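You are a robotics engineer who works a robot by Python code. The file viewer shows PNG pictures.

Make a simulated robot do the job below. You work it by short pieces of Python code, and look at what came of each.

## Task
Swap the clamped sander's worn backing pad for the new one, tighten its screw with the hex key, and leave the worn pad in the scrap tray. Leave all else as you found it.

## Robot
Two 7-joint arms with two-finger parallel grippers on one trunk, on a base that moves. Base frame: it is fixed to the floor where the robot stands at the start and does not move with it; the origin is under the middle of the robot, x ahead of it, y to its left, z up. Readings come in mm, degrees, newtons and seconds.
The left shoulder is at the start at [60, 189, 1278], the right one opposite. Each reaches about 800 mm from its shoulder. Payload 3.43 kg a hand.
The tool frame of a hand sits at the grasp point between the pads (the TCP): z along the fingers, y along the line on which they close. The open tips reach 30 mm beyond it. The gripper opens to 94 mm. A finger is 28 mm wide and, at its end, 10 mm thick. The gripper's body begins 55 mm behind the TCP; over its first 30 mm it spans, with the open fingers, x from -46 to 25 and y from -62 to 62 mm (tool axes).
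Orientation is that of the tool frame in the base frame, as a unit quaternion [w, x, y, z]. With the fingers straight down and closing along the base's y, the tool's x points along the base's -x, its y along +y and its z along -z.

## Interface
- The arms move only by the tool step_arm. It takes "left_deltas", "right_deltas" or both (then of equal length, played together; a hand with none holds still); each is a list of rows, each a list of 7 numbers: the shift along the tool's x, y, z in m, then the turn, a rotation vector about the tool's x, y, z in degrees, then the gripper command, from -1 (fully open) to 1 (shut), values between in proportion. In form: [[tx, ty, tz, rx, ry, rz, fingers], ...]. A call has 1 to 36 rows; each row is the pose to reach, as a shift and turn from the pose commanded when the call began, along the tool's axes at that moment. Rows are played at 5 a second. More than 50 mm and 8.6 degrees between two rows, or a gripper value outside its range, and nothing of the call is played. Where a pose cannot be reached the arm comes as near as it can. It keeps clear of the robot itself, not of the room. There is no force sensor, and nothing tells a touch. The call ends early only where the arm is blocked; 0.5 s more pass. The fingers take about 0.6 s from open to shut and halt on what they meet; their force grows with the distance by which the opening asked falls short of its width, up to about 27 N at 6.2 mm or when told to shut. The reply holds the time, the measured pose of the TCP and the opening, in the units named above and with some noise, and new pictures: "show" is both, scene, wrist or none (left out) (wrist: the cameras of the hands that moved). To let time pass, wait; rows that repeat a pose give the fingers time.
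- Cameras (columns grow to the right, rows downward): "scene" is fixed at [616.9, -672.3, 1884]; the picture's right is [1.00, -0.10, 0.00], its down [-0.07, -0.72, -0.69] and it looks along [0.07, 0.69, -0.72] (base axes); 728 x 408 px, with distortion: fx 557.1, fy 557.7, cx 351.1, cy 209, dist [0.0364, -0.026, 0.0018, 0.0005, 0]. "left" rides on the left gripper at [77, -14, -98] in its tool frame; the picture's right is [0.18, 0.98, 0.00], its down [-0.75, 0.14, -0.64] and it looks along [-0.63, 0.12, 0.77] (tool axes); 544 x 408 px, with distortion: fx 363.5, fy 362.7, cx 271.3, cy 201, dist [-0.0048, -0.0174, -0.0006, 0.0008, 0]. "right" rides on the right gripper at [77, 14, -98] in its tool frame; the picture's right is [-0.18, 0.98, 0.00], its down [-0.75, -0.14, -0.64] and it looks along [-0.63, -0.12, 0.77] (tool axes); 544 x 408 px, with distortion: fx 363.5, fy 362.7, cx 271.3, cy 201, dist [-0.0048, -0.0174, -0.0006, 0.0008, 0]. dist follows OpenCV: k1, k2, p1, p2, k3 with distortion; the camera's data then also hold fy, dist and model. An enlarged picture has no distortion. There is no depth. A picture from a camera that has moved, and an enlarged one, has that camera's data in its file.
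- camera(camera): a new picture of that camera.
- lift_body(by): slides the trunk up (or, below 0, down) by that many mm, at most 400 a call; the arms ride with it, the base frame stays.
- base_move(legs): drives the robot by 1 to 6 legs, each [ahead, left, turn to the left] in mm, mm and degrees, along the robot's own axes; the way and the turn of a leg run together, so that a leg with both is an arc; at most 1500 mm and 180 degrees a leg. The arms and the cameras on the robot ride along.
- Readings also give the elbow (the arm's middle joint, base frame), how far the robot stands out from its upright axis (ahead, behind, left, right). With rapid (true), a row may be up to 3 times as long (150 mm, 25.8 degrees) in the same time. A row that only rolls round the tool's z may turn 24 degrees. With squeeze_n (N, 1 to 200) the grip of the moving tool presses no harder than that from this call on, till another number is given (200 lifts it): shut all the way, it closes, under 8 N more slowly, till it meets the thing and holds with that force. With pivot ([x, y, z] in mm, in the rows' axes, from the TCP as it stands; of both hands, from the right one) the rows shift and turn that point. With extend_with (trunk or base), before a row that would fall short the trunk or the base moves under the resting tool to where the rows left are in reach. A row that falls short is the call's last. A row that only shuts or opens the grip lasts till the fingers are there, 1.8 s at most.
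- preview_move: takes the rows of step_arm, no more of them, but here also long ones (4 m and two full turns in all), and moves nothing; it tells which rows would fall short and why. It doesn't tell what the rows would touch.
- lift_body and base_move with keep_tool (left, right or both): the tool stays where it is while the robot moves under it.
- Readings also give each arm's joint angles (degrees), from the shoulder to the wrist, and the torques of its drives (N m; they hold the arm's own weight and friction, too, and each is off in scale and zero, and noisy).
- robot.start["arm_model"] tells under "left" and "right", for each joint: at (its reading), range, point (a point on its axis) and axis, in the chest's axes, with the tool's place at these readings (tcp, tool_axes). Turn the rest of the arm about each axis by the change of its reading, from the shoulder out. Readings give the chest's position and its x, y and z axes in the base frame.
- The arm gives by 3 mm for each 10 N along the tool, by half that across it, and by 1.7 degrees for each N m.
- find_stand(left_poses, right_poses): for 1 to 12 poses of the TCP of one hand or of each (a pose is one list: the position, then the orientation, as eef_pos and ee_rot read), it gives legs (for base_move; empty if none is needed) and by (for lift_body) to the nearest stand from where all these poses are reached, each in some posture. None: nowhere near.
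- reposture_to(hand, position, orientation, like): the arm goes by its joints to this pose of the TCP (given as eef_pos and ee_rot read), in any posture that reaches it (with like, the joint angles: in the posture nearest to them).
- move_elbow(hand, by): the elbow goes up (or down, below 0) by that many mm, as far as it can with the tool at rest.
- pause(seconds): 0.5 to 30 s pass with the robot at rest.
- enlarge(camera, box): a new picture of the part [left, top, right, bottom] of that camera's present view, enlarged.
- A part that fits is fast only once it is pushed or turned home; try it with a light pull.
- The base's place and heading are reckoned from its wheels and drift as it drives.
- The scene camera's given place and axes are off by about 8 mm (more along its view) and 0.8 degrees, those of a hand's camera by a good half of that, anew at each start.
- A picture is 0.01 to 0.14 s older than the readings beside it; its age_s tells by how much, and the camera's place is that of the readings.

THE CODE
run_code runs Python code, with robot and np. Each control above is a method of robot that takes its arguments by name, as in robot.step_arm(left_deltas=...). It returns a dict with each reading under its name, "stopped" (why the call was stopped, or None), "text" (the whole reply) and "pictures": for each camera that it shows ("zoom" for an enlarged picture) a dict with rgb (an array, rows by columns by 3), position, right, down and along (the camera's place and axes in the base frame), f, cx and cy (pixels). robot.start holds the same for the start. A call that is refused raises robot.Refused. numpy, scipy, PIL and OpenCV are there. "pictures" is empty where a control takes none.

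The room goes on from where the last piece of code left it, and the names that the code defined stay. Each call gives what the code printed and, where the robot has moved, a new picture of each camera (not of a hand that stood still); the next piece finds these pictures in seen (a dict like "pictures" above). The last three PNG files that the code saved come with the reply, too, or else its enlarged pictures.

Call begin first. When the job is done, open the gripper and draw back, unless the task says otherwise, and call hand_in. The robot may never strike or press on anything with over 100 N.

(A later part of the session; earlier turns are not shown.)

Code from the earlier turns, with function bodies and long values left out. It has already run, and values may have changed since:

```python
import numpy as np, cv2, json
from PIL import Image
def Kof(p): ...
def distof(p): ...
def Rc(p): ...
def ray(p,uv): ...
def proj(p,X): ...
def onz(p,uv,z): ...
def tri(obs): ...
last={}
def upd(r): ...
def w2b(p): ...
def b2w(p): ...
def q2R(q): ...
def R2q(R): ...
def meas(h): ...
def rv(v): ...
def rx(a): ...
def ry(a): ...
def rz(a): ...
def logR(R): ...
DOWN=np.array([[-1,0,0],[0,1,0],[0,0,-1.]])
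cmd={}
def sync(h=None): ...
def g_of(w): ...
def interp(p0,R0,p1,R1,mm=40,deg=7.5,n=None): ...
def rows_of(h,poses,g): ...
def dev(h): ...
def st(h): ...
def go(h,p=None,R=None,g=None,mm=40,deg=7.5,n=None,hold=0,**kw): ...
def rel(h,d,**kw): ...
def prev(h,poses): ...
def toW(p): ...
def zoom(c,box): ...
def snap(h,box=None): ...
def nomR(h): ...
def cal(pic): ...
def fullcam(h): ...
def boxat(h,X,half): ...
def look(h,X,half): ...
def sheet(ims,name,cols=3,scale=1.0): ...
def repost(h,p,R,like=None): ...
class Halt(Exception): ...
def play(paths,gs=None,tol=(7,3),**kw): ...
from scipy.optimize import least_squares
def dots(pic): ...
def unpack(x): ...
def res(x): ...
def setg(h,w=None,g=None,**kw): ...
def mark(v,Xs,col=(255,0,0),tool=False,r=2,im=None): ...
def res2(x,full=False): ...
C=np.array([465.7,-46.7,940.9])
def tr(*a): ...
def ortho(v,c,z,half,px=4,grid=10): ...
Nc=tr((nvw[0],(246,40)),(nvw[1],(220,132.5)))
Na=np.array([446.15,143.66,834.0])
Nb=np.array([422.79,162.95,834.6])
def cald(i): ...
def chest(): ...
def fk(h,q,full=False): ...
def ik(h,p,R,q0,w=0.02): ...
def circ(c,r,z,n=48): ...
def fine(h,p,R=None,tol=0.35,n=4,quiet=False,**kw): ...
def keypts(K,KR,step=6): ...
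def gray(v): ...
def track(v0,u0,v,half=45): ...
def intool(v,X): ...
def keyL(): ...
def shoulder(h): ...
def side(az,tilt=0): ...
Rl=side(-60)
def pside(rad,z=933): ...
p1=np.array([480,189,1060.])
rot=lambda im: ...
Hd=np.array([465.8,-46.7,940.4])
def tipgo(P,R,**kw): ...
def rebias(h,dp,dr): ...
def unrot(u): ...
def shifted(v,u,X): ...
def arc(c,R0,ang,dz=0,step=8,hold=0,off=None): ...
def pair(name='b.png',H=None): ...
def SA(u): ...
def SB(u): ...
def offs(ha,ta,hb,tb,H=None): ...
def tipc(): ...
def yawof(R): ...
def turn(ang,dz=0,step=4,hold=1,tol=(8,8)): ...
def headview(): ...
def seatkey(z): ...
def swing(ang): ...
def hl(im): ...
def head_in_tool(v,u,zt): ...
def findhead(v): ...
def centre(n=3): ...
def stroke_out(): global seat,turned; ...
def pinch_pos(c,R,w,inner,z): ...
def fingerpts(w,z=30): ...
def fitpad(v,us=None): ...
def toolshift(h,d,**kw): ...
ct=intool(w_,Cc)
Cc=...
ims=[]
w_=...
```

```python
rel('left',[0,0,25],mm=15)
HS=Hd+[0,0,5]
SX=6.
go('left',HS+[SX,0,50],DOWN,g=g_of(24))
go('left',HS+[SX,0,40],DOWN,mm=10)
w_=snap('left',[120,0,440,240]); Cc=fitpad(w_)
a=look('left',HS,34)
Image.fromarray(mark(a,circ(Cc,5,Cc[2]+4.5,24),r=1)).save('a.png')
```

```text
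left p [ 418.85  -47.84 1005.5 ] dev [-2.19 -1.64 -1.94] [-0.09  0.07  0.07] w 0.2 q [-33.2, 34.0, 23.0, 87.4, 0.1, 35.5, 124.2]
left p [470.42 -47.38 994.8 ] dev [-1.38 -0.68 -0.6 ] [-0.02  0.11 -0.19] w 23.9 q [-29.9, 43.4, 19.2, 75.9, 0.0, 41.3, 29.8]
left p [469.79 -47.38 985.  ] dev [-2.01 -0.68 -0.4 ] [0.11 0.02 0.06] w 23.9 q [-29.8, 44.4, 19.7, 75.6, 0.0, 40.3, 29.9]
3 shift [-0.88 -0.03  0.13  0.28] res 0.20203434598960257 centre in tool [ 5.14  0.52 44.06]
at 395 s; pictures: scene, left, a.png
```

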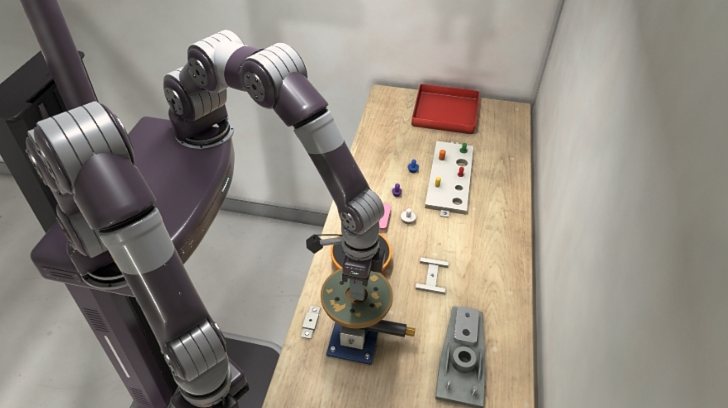

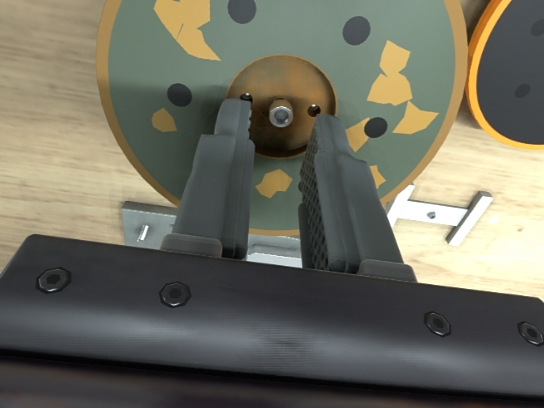

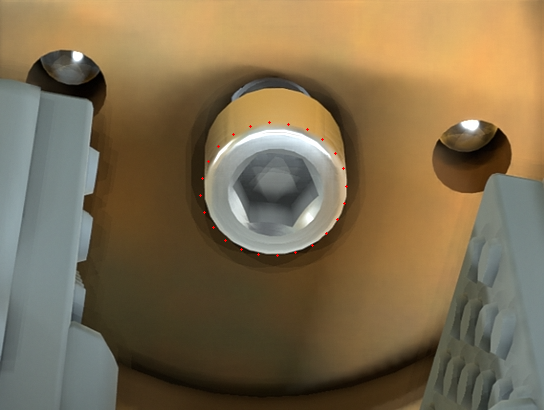

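```python
ct=intool(w_,Cc)
toolshift('left',[ct[0]-SX,ct[1],ct[2]-30.5],mm=3,g=g_of(17))
w_=snap('left',[120,0,440,240]); Cc=fitpad(w_); ct=intool(w_,Cc)
setg('left',g=1)
scr_cmd=(cmd['left'][0].copy(),cmd['left'][1].copy())
boxS=boxat('left',HS-[0,0,5],34)
ims=[snap('left',boxS)]
for dz in (4,4,4,4,6):
    rel('left',[0,0,dz],mm=2,quiet=True); ims.append(snap('left',boxS))
    print(dz,dev('left')[0],last['left_joint torques'],last['left_grip_width'])
    if last['left_joint torques'][1]<-20 or last['left_grip_width']<5: break
sheet(ims,'a.png',3,0.9)
```

```text
left p [471.02 -46.65 972.3 ] dev [-1.64 -0.47  0.46] [0.11 0.02 0.06] w 17.0 q [-29.8, 46.2, 20.0, 74.7, 0.0, 39.2, 29.9]
3 shift [-0.59  0.57  0.82  0.11] res 0.11818236512669955 centre in tool [ 5.87  0.37 30.38]
left p [470.55 -47.76 969.5 ] dev [-2.11 -1.58 -2.34] [ 0.28 -0.3  -0.06] w 8.9 q [-29.9, 45.8, 20.3, 75.0, -0.6, 38.6, 30.4]
4 [-1.04 -0.69 -1.14] [1.09, -14.53, -9.51, -4.79, 0.16, 0.08, -0.06] 8.9
4 [-0.62 -1.92 -0.14] [1.07, -14.97, -9.46, -4.61, 0.15, 0.06, -0.06] 8.9
4 [-0.4  -1.95 -1.04] [0.95, -15.05, -9.3, -4.55, 0.15, 0.03, -0.05] 8.9
4 [-1.03 -1.96 -1.74] [0.95, -14.91, -9.41, -4.63, 0.16, 0.04, -0.03] 8.9
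6 [ 0.55 -1.63 -0.44] [1.09, -14.78, -9.37, -4.5, 0.15, 0.03, -0.04] 8.9
at 405 s; pictures: scene, left, a.png
```

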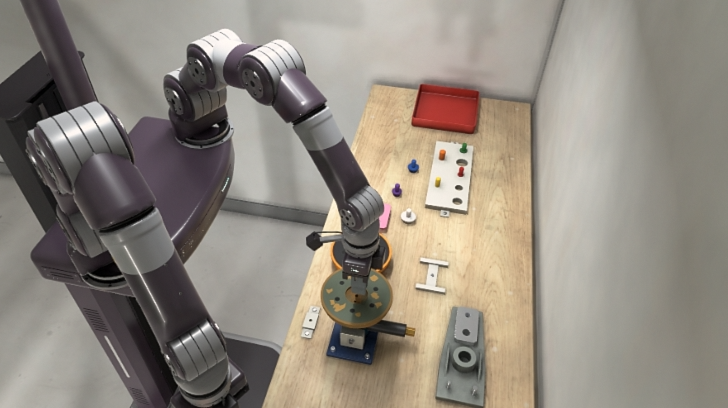

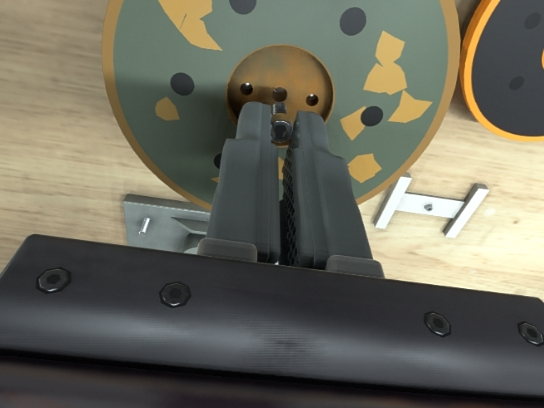

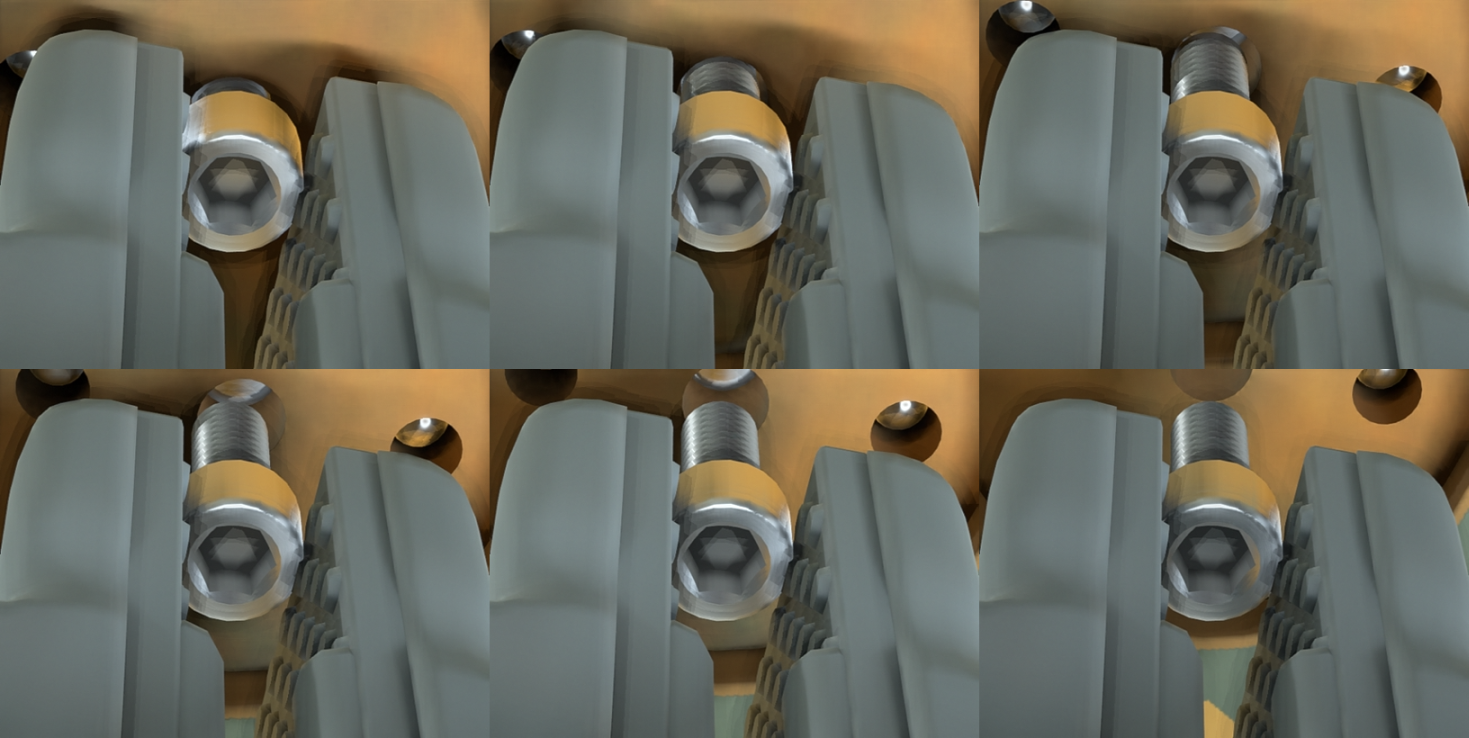

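```python
SCR=np.array([5.9,0,47.9])   # screw tip in the left tool frame
rel('left',[0,0,30],mm=20)
go('left',[440,100,1010],DOWN)
go('left',Nc-DOWN@SCR+[0,0,50],DOWN)
go('left',Nc-DOWN@SCR+[0,0,14],DOWN,mm=15)
a=look('left',Nc,40)
def holes_im(v,cs,z,r=3.3): return mark(v,np.concatenate([circ(c,r,z,16) for c in cs]),r=1)
im=holes_im(a,[Nc,Na,Nb],834.2); im=mark(a,circ(SCR,3,SCR[2],16),tool=True,im=im,r=1,col=(0,0,255))
sheet([im],'a.png',1,2)
```

```text
left p [ 470.74  -47.38 1024.4 ] dev [-1.92 -1.2   0.56] [0.09 0.13 0.06] w 8.9 q [-29.8, 40.4, 18.2, 76.8, -0.1, 44.7, 29.9]
left p [ 439.9    97.38 1008.7 ] dev [-0.1  -2.62 -1.3 ] [0.09 0.13 0.06] w 8.9 q [-13.4, 26.6, 27.4, 95.5, -0.1, 30.5, 13.6]
left p [438.99 151.86 931.1 ] dev [-1.43 -1.42 -0.69] [0.09 0.13 0.06] w 8.9 q [-5.4, 35.7, 32.2, 92.1, -0.2, 20.0, 5.7]
left p [439.87 152.69 894.6 ] dev [-0.54 -0.59 -1.19] [0.09 0.13 0.06] w 8.9 q [-5.3, 41.4, 33.4, 88.5, -0.2, 16.7, 5.6]
at 410 s; pictures: scene, left, a.png
```

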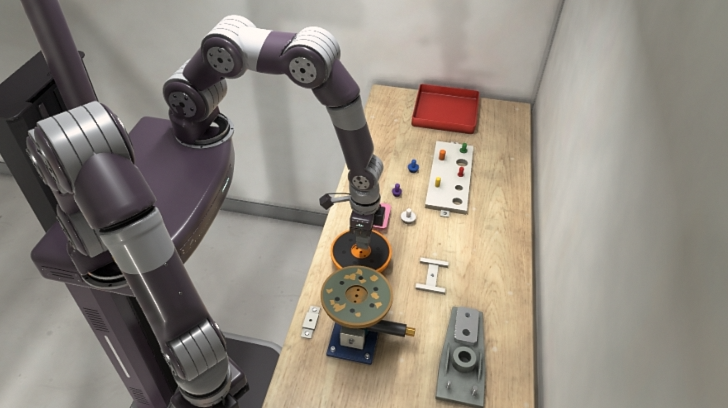

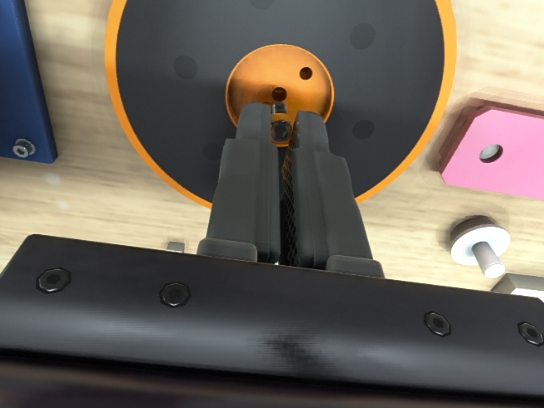

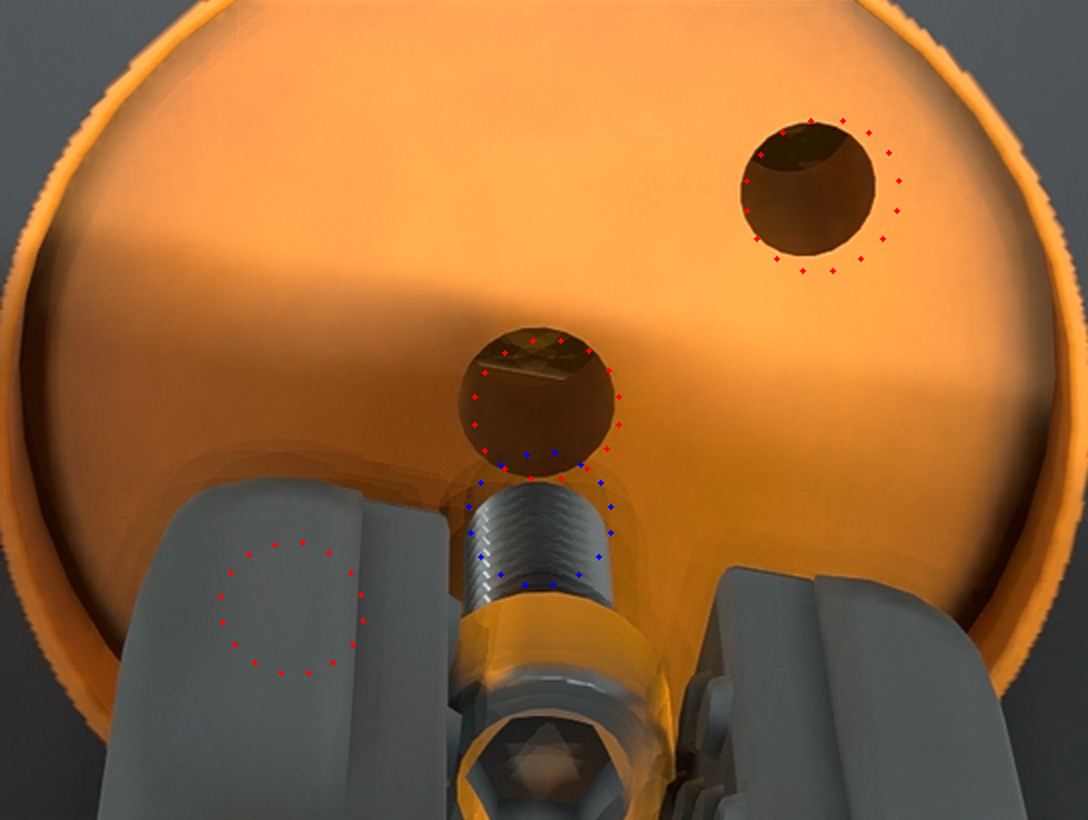

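```python
SCR[2]=46.4
Y=onz(cal(a),(537/2,402/2),834.2); yt=intool(a,Y); print(Y,yt,onz(cal(a),(808/2,189/2),834.2))
toolshift('left',[yt[0]-SCR[0],yt[1],yt[2]-SCR[2]-3],mm=4)
a=look('left',Nc,34)
im=holes_im(a,[Y],834.2,3.5); im=mark(a,circ(SCR,3,SCR[2],16),tool=True,im=im,r=1,col=(0,0,255))
sheet([im],'a.png',1,2)
```

```text
[434.21 152.83 834.2 ] [ 5.46  0.17 60.81] [422.63 162.31 834.2 ]
left p [439.77 152.97 883.2 ] dev [-1.08 -0.48 -1.18] [0.09 0.13 0.06] w 8.9 q [-5.2, 43.3, 33.7, 87.2, -0.2, 15.9, 5.5]
at 411 s; pictures: scene, left, a.png
```

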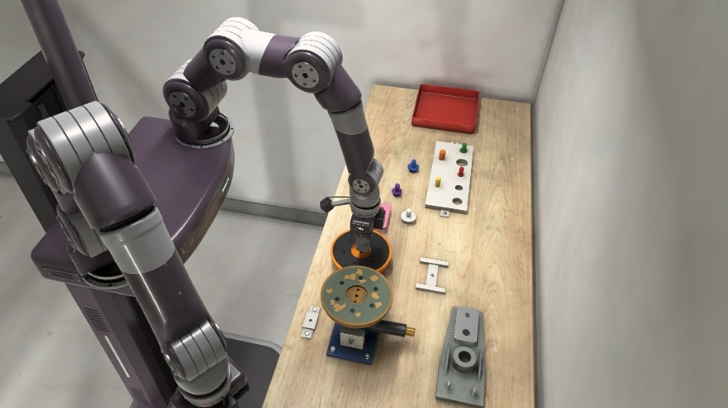

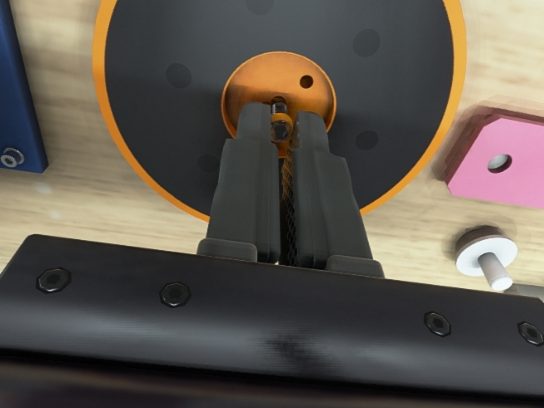

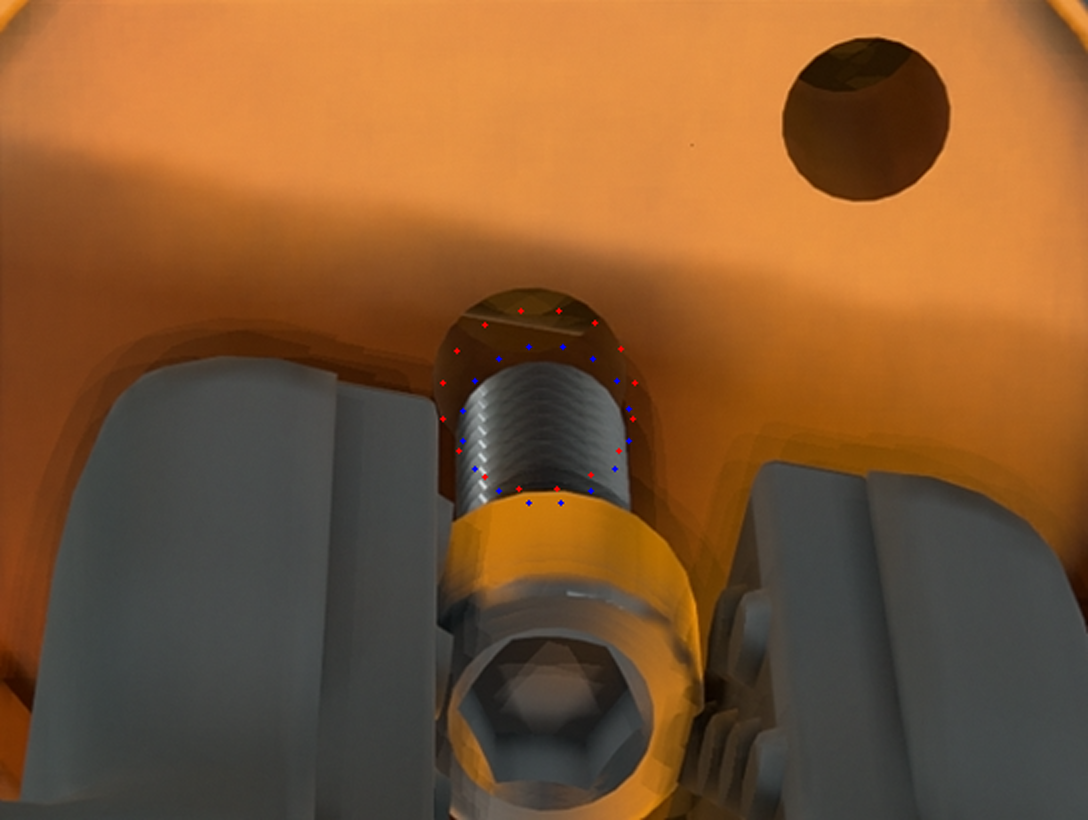

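```python
Y=onz(cal(a),(531/2,378/2),834.2); Y2=onz(cal(a),(866/2,119/2),834.2); yt=intool(a,Y); print(yt,np.linalg.norm(Y-Y2))
toolshift('left',[yt[0]-SCR[0],yt[1],0]); print(last['left_joint torques'])
toolshift('left',[0,0,yt[2]-37.5],mm=2); print(last['left_joint torques'])
a=look('left',Nc,40)
sheet([holes_im(a,[Y,Y2],834.2,3.5)],'a.png',1,1.5)
```

```text
[ 6.26 -0.53 49.21] 14.859375855226105
left p [440.25 152.18 883.  ] dev [-0.24 -0.73 -1.38] [0.09 0.13 0.06] w 8.9 q [-5.3, 43.3, 33.7, 87.2, -0.2, 15.8, 5.6]
[1.23, -13.43, -7.46, -2.65, 0.19, -0.03, -0.08]
left p [440.25 151.55 872.8 ] dev [-0.24 -1.36  0.13] [0.09 0.13 0.06] w 8.9 q [-5.3, 45.2, 34.0, 85.9, -0.2, 14.9, 5.6]
[0.74, -13.56, -7.59, -2.74, 0.12, -0.02, -0.02]
at 414 s; pictures: scene, left, a.png
```

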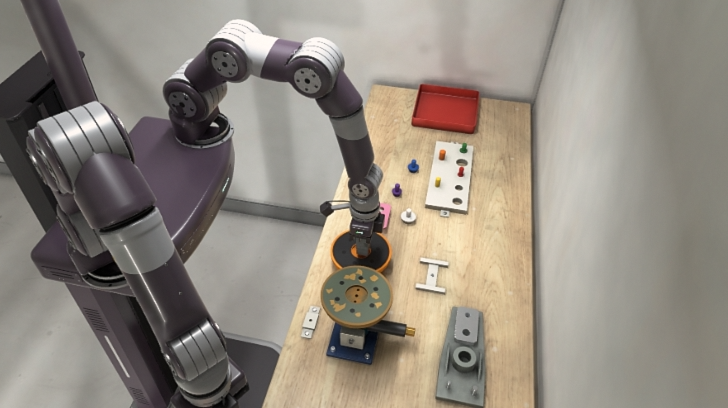

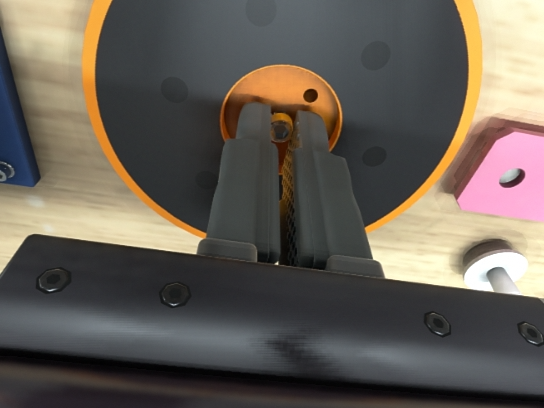

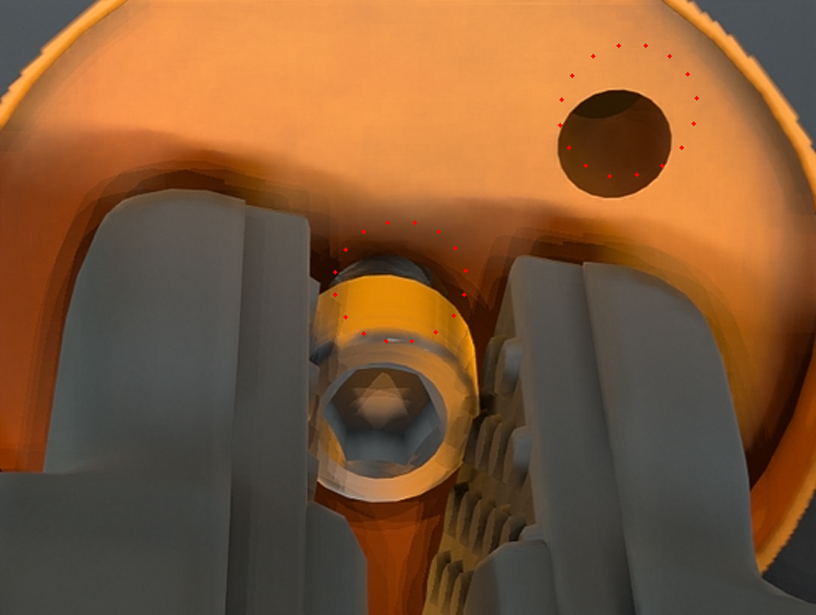

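```python
setg('left',17); rel('left',[0,0,12],mm=4); rel('left',[0,0,30],g=g_of(60),mm=15)
a=look('left',Nc,60)
sheet([holes_im(a,[Nc,Na,Nb],834.2,3.)],'a.png',1,1.5)
```

```text
left p [439.62 151.23 872.  ] dev [-0.87 -1.68 -0.67] [0.08 0.24 0.06] w 16.9 q [-5.4, 45.3, 33.9, 85.7, -0.4, 15.2, 5.8]
left p [439.55 152.69 883.3 ] dev [-0.94 -0.23 -1.37] [0.09 0.13 0.06] w 16.9 q [-5.4, 43.2, 33.7, 87.2, -0.3, 15.9, 5.8]
left p [439.33 151.77 914.8 ] dev [-1.16 -1.15  0.13] [ 0.39 -0.28  0.06] w 59.4 q [-5.5, 38.0, 33.2, 90.6, -1.0, 17.9, 6.5]
at 417 s; pictures: scene, left, a.png
```

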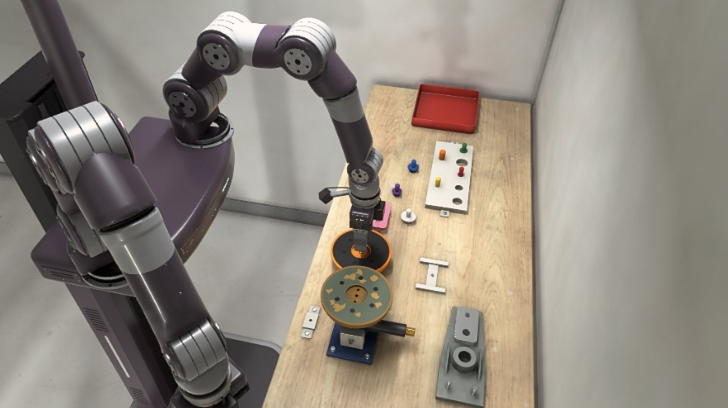

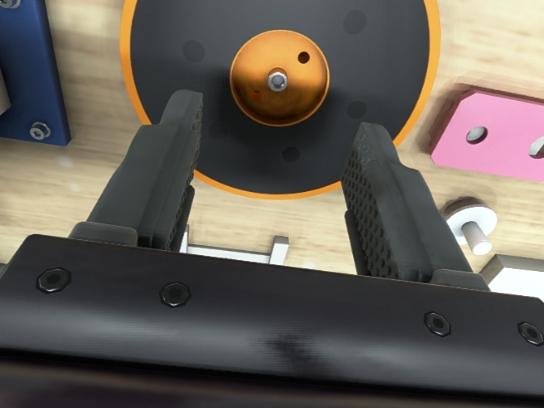

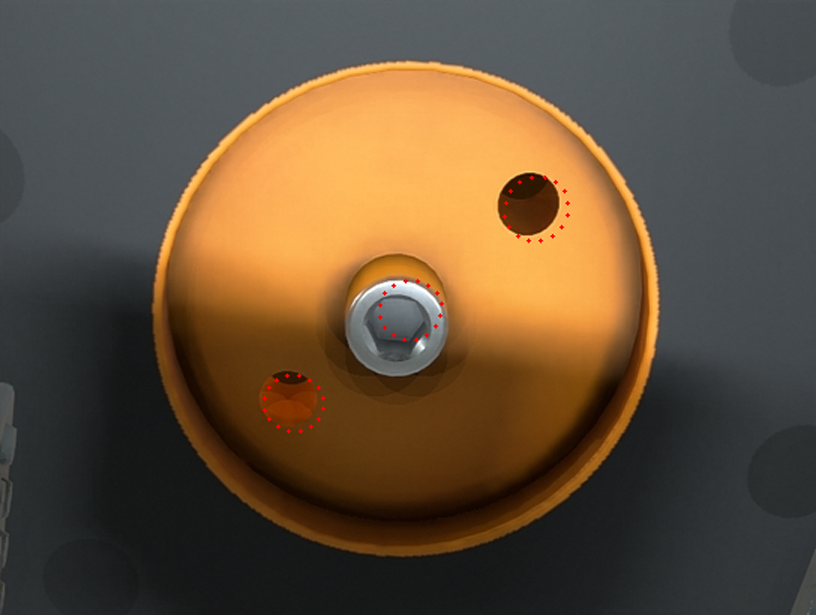

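```python
rel('left',[10,20,80],mm=30)
go('left',p1,rz(90)@DOWN,g=g_of(36)); go('left',p1,side(0),deg=6)
go('left',[440,130,1020],side(-30)); go('left',pside(140,1000),Rl)
go('left',pside(135,934),Rl,mm=25); go('left',pside(108,934),Rl,mm=15)
go('left',pside(83,933.5),Rl,mm=10)
b=look('left',C+[0,0,-8],110)
sheet([rot(mark(b,np.r_[circ(C,75,940.9),circ(C,72,925.3),[C]],r=1))],'a.png',1,1.3)
zs=zoom('scene',[390,60,510,150])
```

```text
left p [450.56 172.56 994.6 ] dev [ 0.07 -0.35 -0.07] [ 0.15 -0.21 -0.06] w 59.4 q [-2.3, 28.1, 28.6, 94.5, -0.1, 28.5, 2.5]
left p [ 480.15  187.75 1060.  ] dev [ 0.15 -1.25  0.  ] [ 0.37 -0.27  0.47] w 35.3 q [0.0, 25.5, 22.8, 90.5, -0.4, 40.8, 90.8]
left p [ 480.18  187.98 1060.1 ] dev [ 0.18 -1.02  0.1 ] [ 0.35 -0.35 -0.01] w 35.3 q [0.2, 18.7, 70.2, 98.3, -0.2, -97.5, 89.7]
left p [ 437.38  129.46 1019.1 ] dev [-2.62 -0.54 -0.9 ] [ 0.04 -0.18  0.26] w 35.3 q [12.5, 26.9, 73.6, 90.9, -42.9, -98.6, 82.1]
left p [395.46  73.36 998.7 ] dev [-0.24 -1.18 -1.3 ] [-0.01 -0.18  0.06] w 35.3 q [15.7, 34.0, 70.1, 82.6, -75.6, -91.9, 83.3]
left p [397.78  69.29 933.8 ] dev [-0.42 -0.92 -0.2 ] [-0.09 -0.4   0.06] w 35.3 q [14.4, 50.8, 68.4, 69.2, -74.5, -92.6, 81.7]
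left p [410.42  44.75 934.1 ] dev [-1.28 -2.08  0.1 ] [ 0.03 -0.25  0.15] w 35.3 q [8.3, 51.0, 67.3, 68.9, -68.3, -92.9, 83.1]
left p [422.57  22.89 933.2 ] dev [-1.63 -2.29 -0.3 ] [-0.04 -0.11 -0.02] w 35.3 q [3.1, 51.9, 65.8, 67.8, -63.1, -92.7, 84.8]
at 430 s; pictures: scene, left, a.png
```

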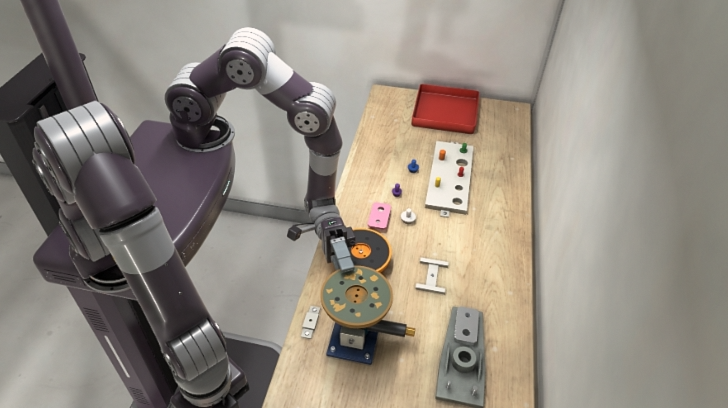

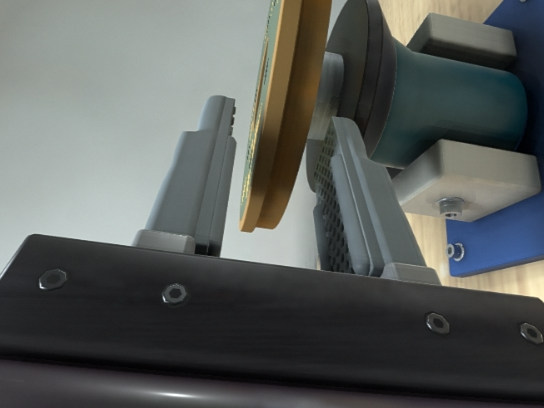

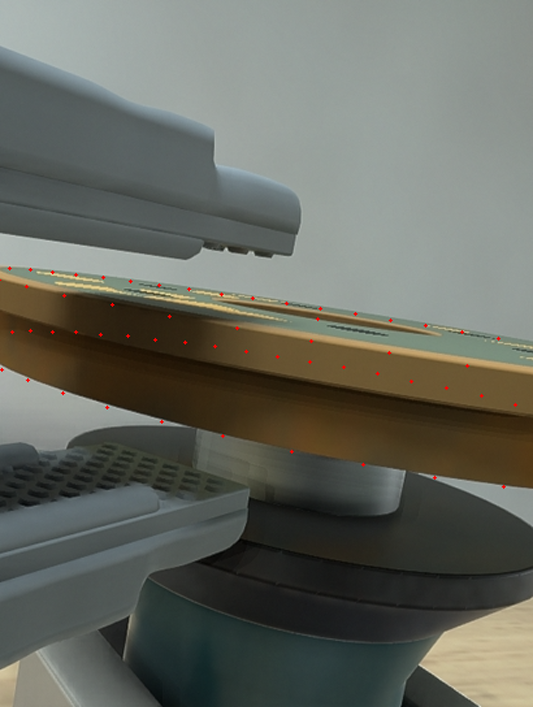

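```python
setg('left',20); setg('left',g=1)
boxP=boxat('left',C+[0,0,-12],90)
ims=[rot(snap('left',boxP)['rgb'])]
for dz in (4,8,10):
    rel('left',[0,0,dz],mm=2.5); ims.append(rot(snap('left',boxP)['rgb'])); print(last['left_joint torques'])
    if last['left_grip_width']<12: raise Halt('slip')
sheet(ims,'a.png',4,0.9)
Image.fromarray(zs['rgb']).save('b.png')
```

```text
left p [424.49  23.75 933.6 ] dev [ 0.29 -1.43  0.1 ] [ 0.07 -0.15  0.06] w 20.6 q [3.2, 51.8, 65.8, 67.9, -63.2, -92.6, 84.9]
left p [424.28  23.15 933.6 ] dev [ 0.08 -2.03  0.1 ] [0.07 0.03 0.06] w 15.5 q [3.1, 51.6, 65.8, 68.1, -63.0, -92.5, 84.9]
left p [422.63  23.65 936.2 ] dev [-1.57 -1.53 -1.3 ] [0.33 0.06 0.14] w 15.5 q [3.2, 50.7, 66.0, 68.8, -63.0, -92.3, 84.9]
[0.9, -11.48, -5.2, -1.46, -0.11, -1.48, 0.0]
left p [422.88  24.47 944.1 ] dev [-1.32 -0.71 -1.4 ] [0.25 0.03 0.15] w 15.5 q [3.2, 48.7, 66.2, 70.4, -63.2, -92.3, 85.1]
[0.92, -11.62, -5.46, -1.74, 0.01, -1.47, -0.03]
left p [423.2   23.84 955.7 ] dev [-1.   -1.34  0.2 ] [0.25 0.03 0.15] w 15.5 q [3.2, 46.2, 66.6, 72.5, -63.1, -92.2, 85.2]
[0.97, -11.27, -5.72, -1.66, 0.03, -1.47, -0.02]
at 437 s; pictures: scene, left, a.png, b.png
```

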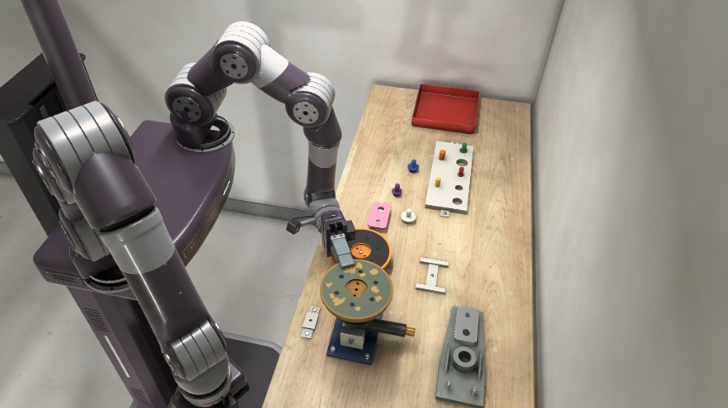

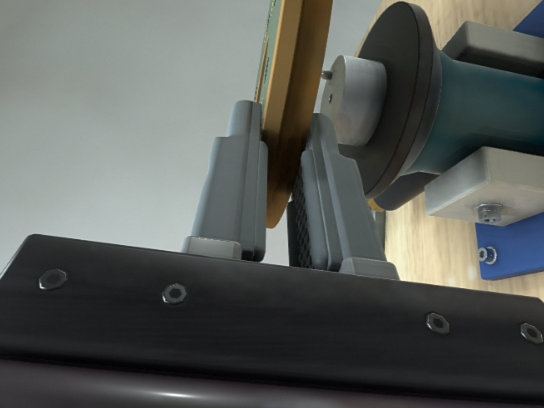

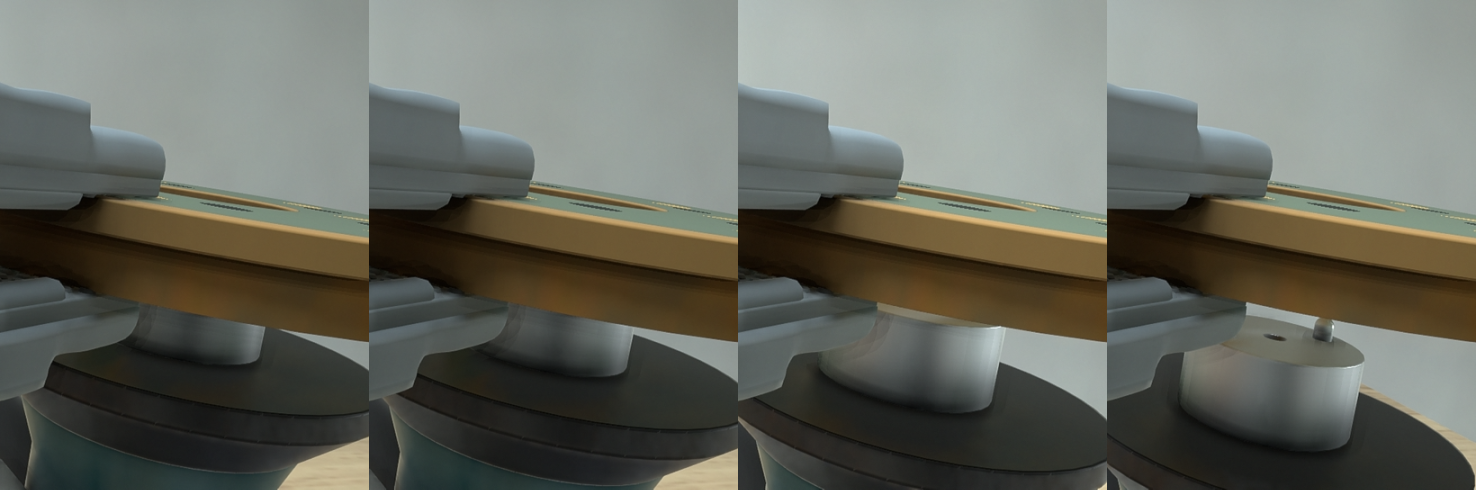

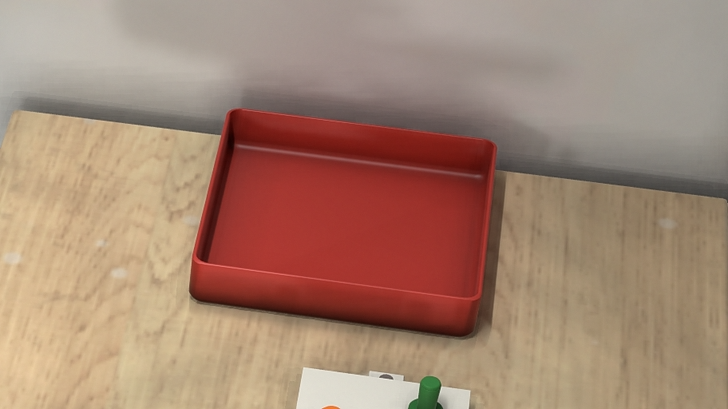

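```python
rel('left',[0,0,50],mm=15)
go('left',[420,130,1020],side(-30),mm=25,deg=5); go('left',[450,210,1020],side(0),mm=25,deg=5)
z1=zoom('scene',[290,230,460,360])
Z1=toW(z1)
known=np.array([[614.5,144.4,807.6],[360.6,-48.3,808.8],[465.8,-46.7,925],[434.3,153,840.]])
print(proj(Z1,known))
Image.fromarray(mark(Z1,known)).save('a.png')
ZS=toW(zs)
for u in [(189,300),(474,341)]: print('bottom',onz(ZS,u,800))
for z in (835,845):
    print(z,[onz(ZS,u,z)[:2] for u in [(191,262),(480,300),(498,142),(229,108)]])
print('table corner',onz(ZS,(15,109),800),onz(ZS,(727,198),800))
```

```text
left p [ 423.13   23.71 1004.7 ] dev [-1.07 -1.47 -0.8 ] [0.33 0.06 0.14] w 15.5 q [3.2, 34.5, 66.7, 82.1, -63.1, -91.3, 86.9]
left p [ 418.12  129.28 1019.2 ] dev [-1.88 -0.72 -0.8 ] [ 0.09 -0.24  0.03] w 15.5 q [14.0, 25.4, 75.8, 93.2, -44.8, -100.4, 79.7]
left p [ 449.38  209.12 1019.  ] dev [-0.62 -0.88 -1.  ] [0.16 0.08 0.11] w 15.5 q [6.8, 26.2, 74.8, 94.1, -6.9, -105.0, 88.1]
[[555.24 119.96]
 [168.43 264.12]
 [314.08 195.02]
 [328.79  43.84]]
bottom [471.82 689.34 800.  ]
bottom [666.61 688.5  800.  ]
835 [array([471.01, 685.59]), array([665.09, 687.87]), array([663.92, 874.76]), array([470.03, 873.91])]
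845 [array([472.25, 672.29]), array([664.49, 674.54]), array([663.32, 859.65]), array([471.29, 858.81])]
table corner [308.99 889.2  800.  ] [831.88 894.24 800.  ]
at 441 s; pictures: scene, left, a.png
```

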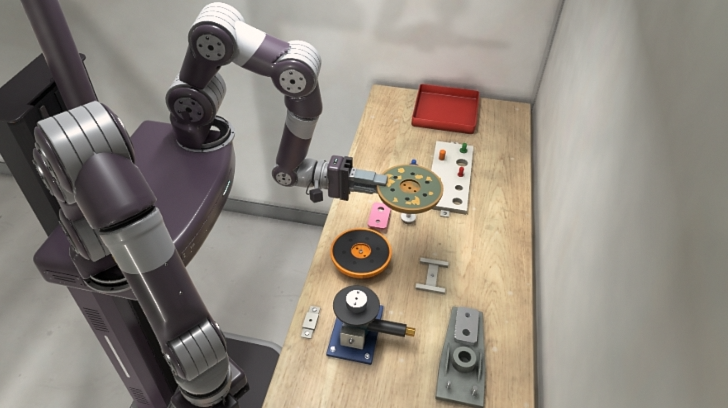

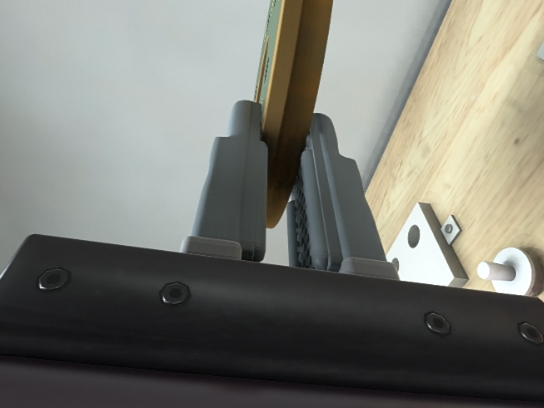

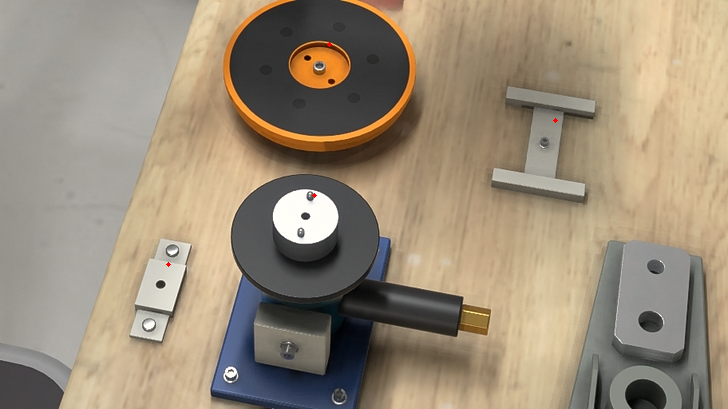

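```python
kp=np.array([[544.5,141.5],[160.5,284.5],[305.5,216],[319,66]])
SC=dict(t=np.zeros(3),R=np.eye(3))
def scal(pic):
    q=toW(pic); Rm=SC['R']@Rc(q); q['position']=q['position']+SC['t']; q['right'],q['down'],q['along']=Rm.T; return q
def f(x):
    SC['t']=x[:3];SC['R']=rv(x[3:]); return np.r_[(proj(scal(z1),known)-kp).ravel()/1.0,x[:3]/8,x[3:]/0.8]
s_=least_squares(f,np.zeros(6)); print(s_.x,f(s_.x))
ZS=scal(zs)
for u in [(189,300),(474,341)]: print('bottom',onz(ZS,u,800))
for z in (830,835):
    print(z,[onz(ZS,u,z)[:2] for u in [(191,262),(480,300),(498,142),(229,108)]])
print('table corner',onz(ZS,(15,109),800),onz(ZS,(727,198),800))
print('pegs',onz(ZS,(430,381),850),onz(ZS,(303,368),815),onz(ZS,(470,390),815))
```

```text
[-1.08 -6.    7.33  0.74 -0.15 -0.23] [ 0.03 -0.15 -0.45  0.51 -0.14  0.03  0.59 -0.44 -0.13 -0.75  0.92  0.92 -0.19 -0.29]
bottom [476.44 731.03 800.  ]
bottom [675.85 730.04 800.  ]
830 [array([474.81, 734.62]), array([674.6 , 736.92]), array([674.34, 933.2 ]), array([474.29, 932.3 ])]
835 [array([475.41, 727.79]), array([674.26, 730.07]), array([673.99, 925.43]), array([474.88, 924.53])]
table corner [310.01 939.58 800.  ] [846.66 944.84 800.  ]
pegs [647.48 615.05 850.  ] [564.26 654.18 815.  ] [675.95 656.34 815.  ]
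at 441 s; pictures: none, as the robot has not moved
```

```python
go('left',[450,189,1020],side(0))
r=upd(robot.base_move(legs=[[0,560,0]])); print(r['text']); sync()
print(meas('left'),meas('right'))
```

```text
left p [ 448.2   189.19 1019.8 ] dev [-1.8   0.19 -0.2 ] [ 0.09  0.13 -0.06] w 15.5 q [0.1, 25.9, 74.9, 94.5, 0.0, -105.3, 89.9]
t: 445.5
left_eef_pos: [942.0, 755.0, 1020.5]
left_ee_rot: [0.413, -0.41, 0.576, -0.574]
left_grip_width: 15.5
left_joint angles: [0.3, 26.2, 75.0, 94.2, -0.2, -105.6, 89.9]
left_joint torques: [0.82, -9.73, -6.22, -1.46, 0.22, -1.46, 0.0]
left_elbow: [784.4, 810.4, 1287.6]
right_eef_pos: [640.4, 236.5, 1059.9]
right_ee_rot: [-0.002, 0.414, 0.91, -0.001]
right_grip_width: 4.4
right_joint angles: [37.9, 14.3, 22.4, 109.6, -0.5, 33.7, -7.5]
right_joint torques: [0.0, -10.74, -7.34, -3.65, 0.02, 0.11, 0.0]
right_elbow: [543.5, 389.5, 1471.8]
trunk travel left (down, up): [-784.0, 206.0]
robot x, y, heading: [459.3, 724.8, -19.1]
stands out: [477.0, 248.0, 261.0, 455.0]
chest position: [460.2, 718.9, 1211.5]
chest axes: [[0.9459, -0.3245, -0.0013], [0.3245, 0.9459, 0.0017], [0.0007, -0.0021, 1.0]]
(array([ 452.24,  745.87, 1020.5 ]), array([[-0.  ,  0.  ,  1.  ],
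       [-1.  ,  0.01, -0.  ],
       [-0.01, -1.  ,  0.  ]])) (array([ 332.8 ,  158.04, 1059.9 ]), array([[-0.86,  0.5 , -0.  ],
       [ 0.5 ,  0.86, -0.  ],
       [ 0.  , -0.  , -1.  ]]))
at 445 s; pictures: scene, right, left
```

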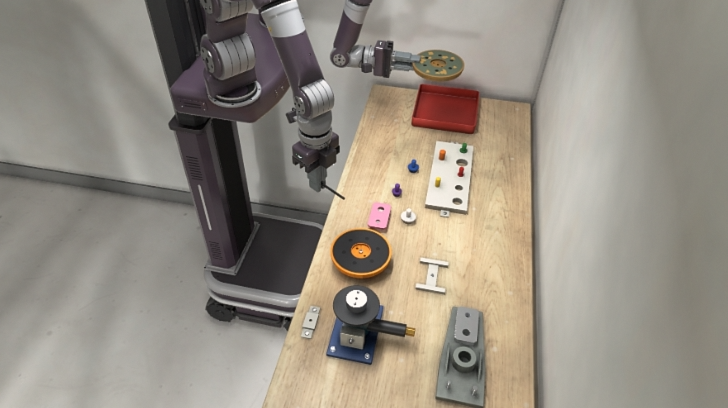

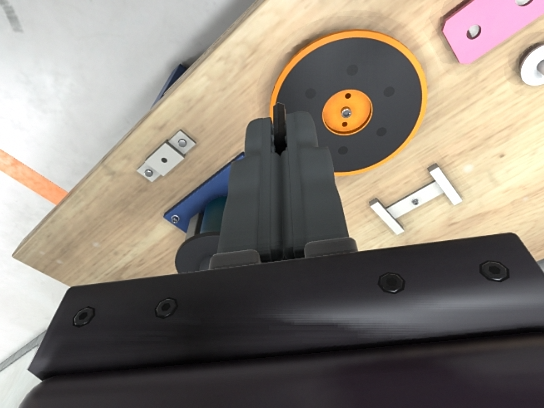

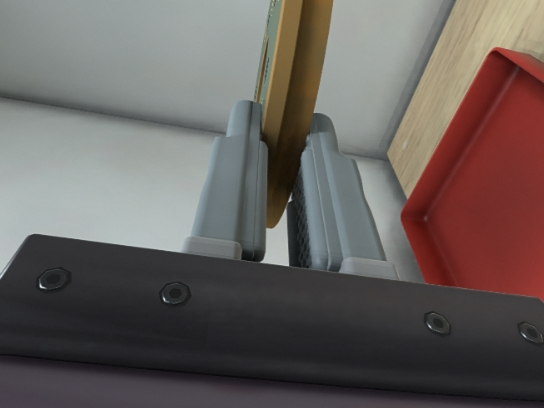

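```python
vr=snap('right'); vl=snap('left')
for u,K_ in [((165,159.5),known[1]),((415.5,202),known[0]),((346,112),known[3])]: print(onz(cal(vr),u,K_[2])-K_)
print('tray rim',onz(cal(vl),(495,46),834),onz(cal(vl),(400,215),834),'floor',onz(cal(vl),(424,219),802))
def sidet(th,az=0): return rz(az)@ry(th)@side(0)
print(sidet(20)[:,2])
prev('left',[([510,827,980],sidet(20)),([512,827,866],sidet(20)),([500,827,860],sidet(52))])
print(ik('left',np.array([500,827,860.]),sidet(52),last['left_joint angles']))
```

```text
[2.22 6.06 0.  ]
[0.1  4.82 0.  ]
[0.3  3.76 0.  ]
tray rim [673.77 732.77 834.  ] [674.86 928.77 834.  ] floor [676.85 930.89 802.  ]
[ 0.94  0.   -0.34]
every row is in reach
(array([ 14.54,  41.81,  50.75,  82.87, -16.01, -33.61,  92.1 ]), 0.01989544758026934)
at 446 s; pictures: scene
```

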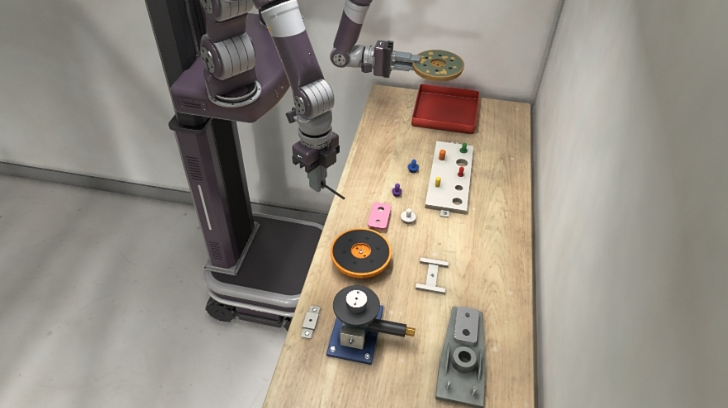

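```python
go('left',[514,831,960],sidet(20),mm=25,deg=5)
go('left',[514,831,890],sidet(20),mm=15)
a=zoom('scene',[370,50,500,150])
go('left',[514,831,866],sidet(20),mm=6); print(last['left_joint torques'])
b=zoom('scene',[370,50,500,150])
sheet([a,b],'a.png',1)
```

```text
left p [514.58 831.48 959.4 ] dev [ 0.58  0.48 -0.6 ] [-0.03  0.06  0.01] w 15.5 q [18.5, 32.5, 61.1, 88.1, -18.1, -71.6, 89.5]
left p [515.06 831.95 888.1 ] dev [ 1.06  0.95 -1.9 ] [-0.13 -0.07  0.03] w 15.5 q [18.5, 48.4, 61.1, 75.4, -17.8, -74.7, 88.5]
left p [516.19 832.02 864.8 ] dev [ 2.19  1.02 -1.2 ] [-0.13 -0.07  0.03] w 15.5 q [18.4, 54.0, 60.2, 70.9, -17.7, -75.0, 88.4]
[0.81, -13.49, -6.02, -2.0, 0.18, -1.36, -0.05]
at 451 s; pictures: scene, left, a.png
```

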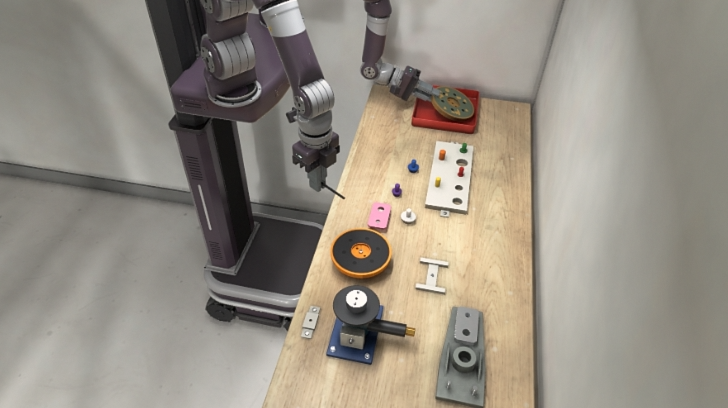

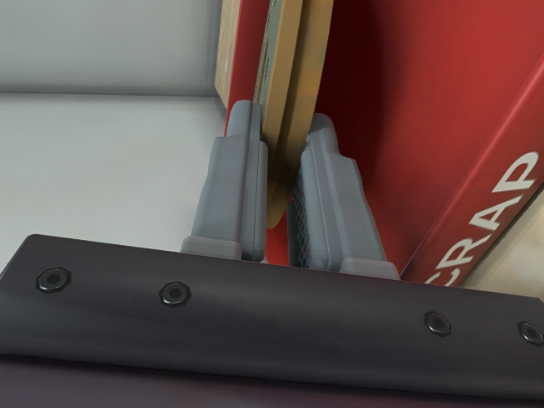

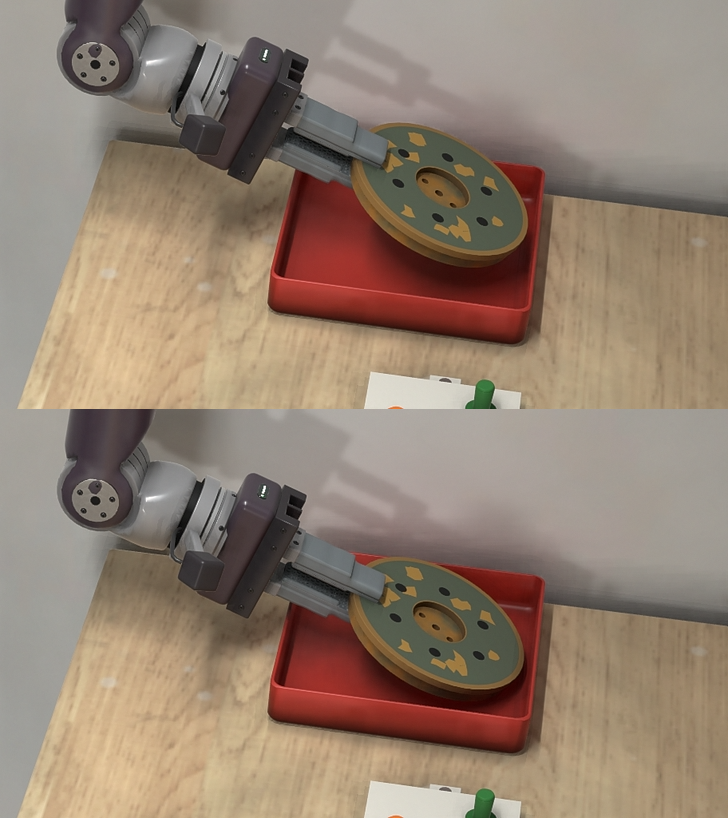

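```python
go('left',[515,831,863],sidet(20),mm=2); print(last['left_joint torques'])
E=cmd['left'][0]+sidet(20)@[0,8,11]
def atE(E,th,w): return E-sidet(th)@[0,w/2,11]
ims=[]
for w in (28,42,56):
    go('left',atE(E,20,w),sidet(20),g=g_of(w),n=2,quiet=True)
ims.append(zoom('scene',[370,50,500,150]))
E2=np.array([517,831,828.])
path=[(atE(E+(E2-E)*t,20+32*t,56),sidet(20+32*t)) for t in np.linspace(0,1,13)[1:]]
play({'left':path}); print(last['left_joint torques'])
ims.append(zoom('scene',[370,50,500,150]))
sheet(ims,'a.png',1)
```

```text
left p [517.87 831.43 862.8 ] dev [ 2.87  0.43 -0.2 ] [-0.16 -0.66 -0.06] w 15.5 q [18.5, 55.2, 60.1, 69.9, -18.0, -75.6, 88.5]
[1.51, -11.39, -5.13, -1.66, 0.24, -0.65, -0.01]
left p [532.16 831.62 852.2 ] dev [-0.13  0.62 -1.71] [ 0.04 -0.24 -0.07] w 55.9 q [14.0, 46.8, 46.8, 77.3, -17.5, -29.4, 94.4]
[0.88, -14.43, -7.91, -3.18, 0.26, -0.93, -0.07]
at 457 s; pictures: scene, left, a.png
```

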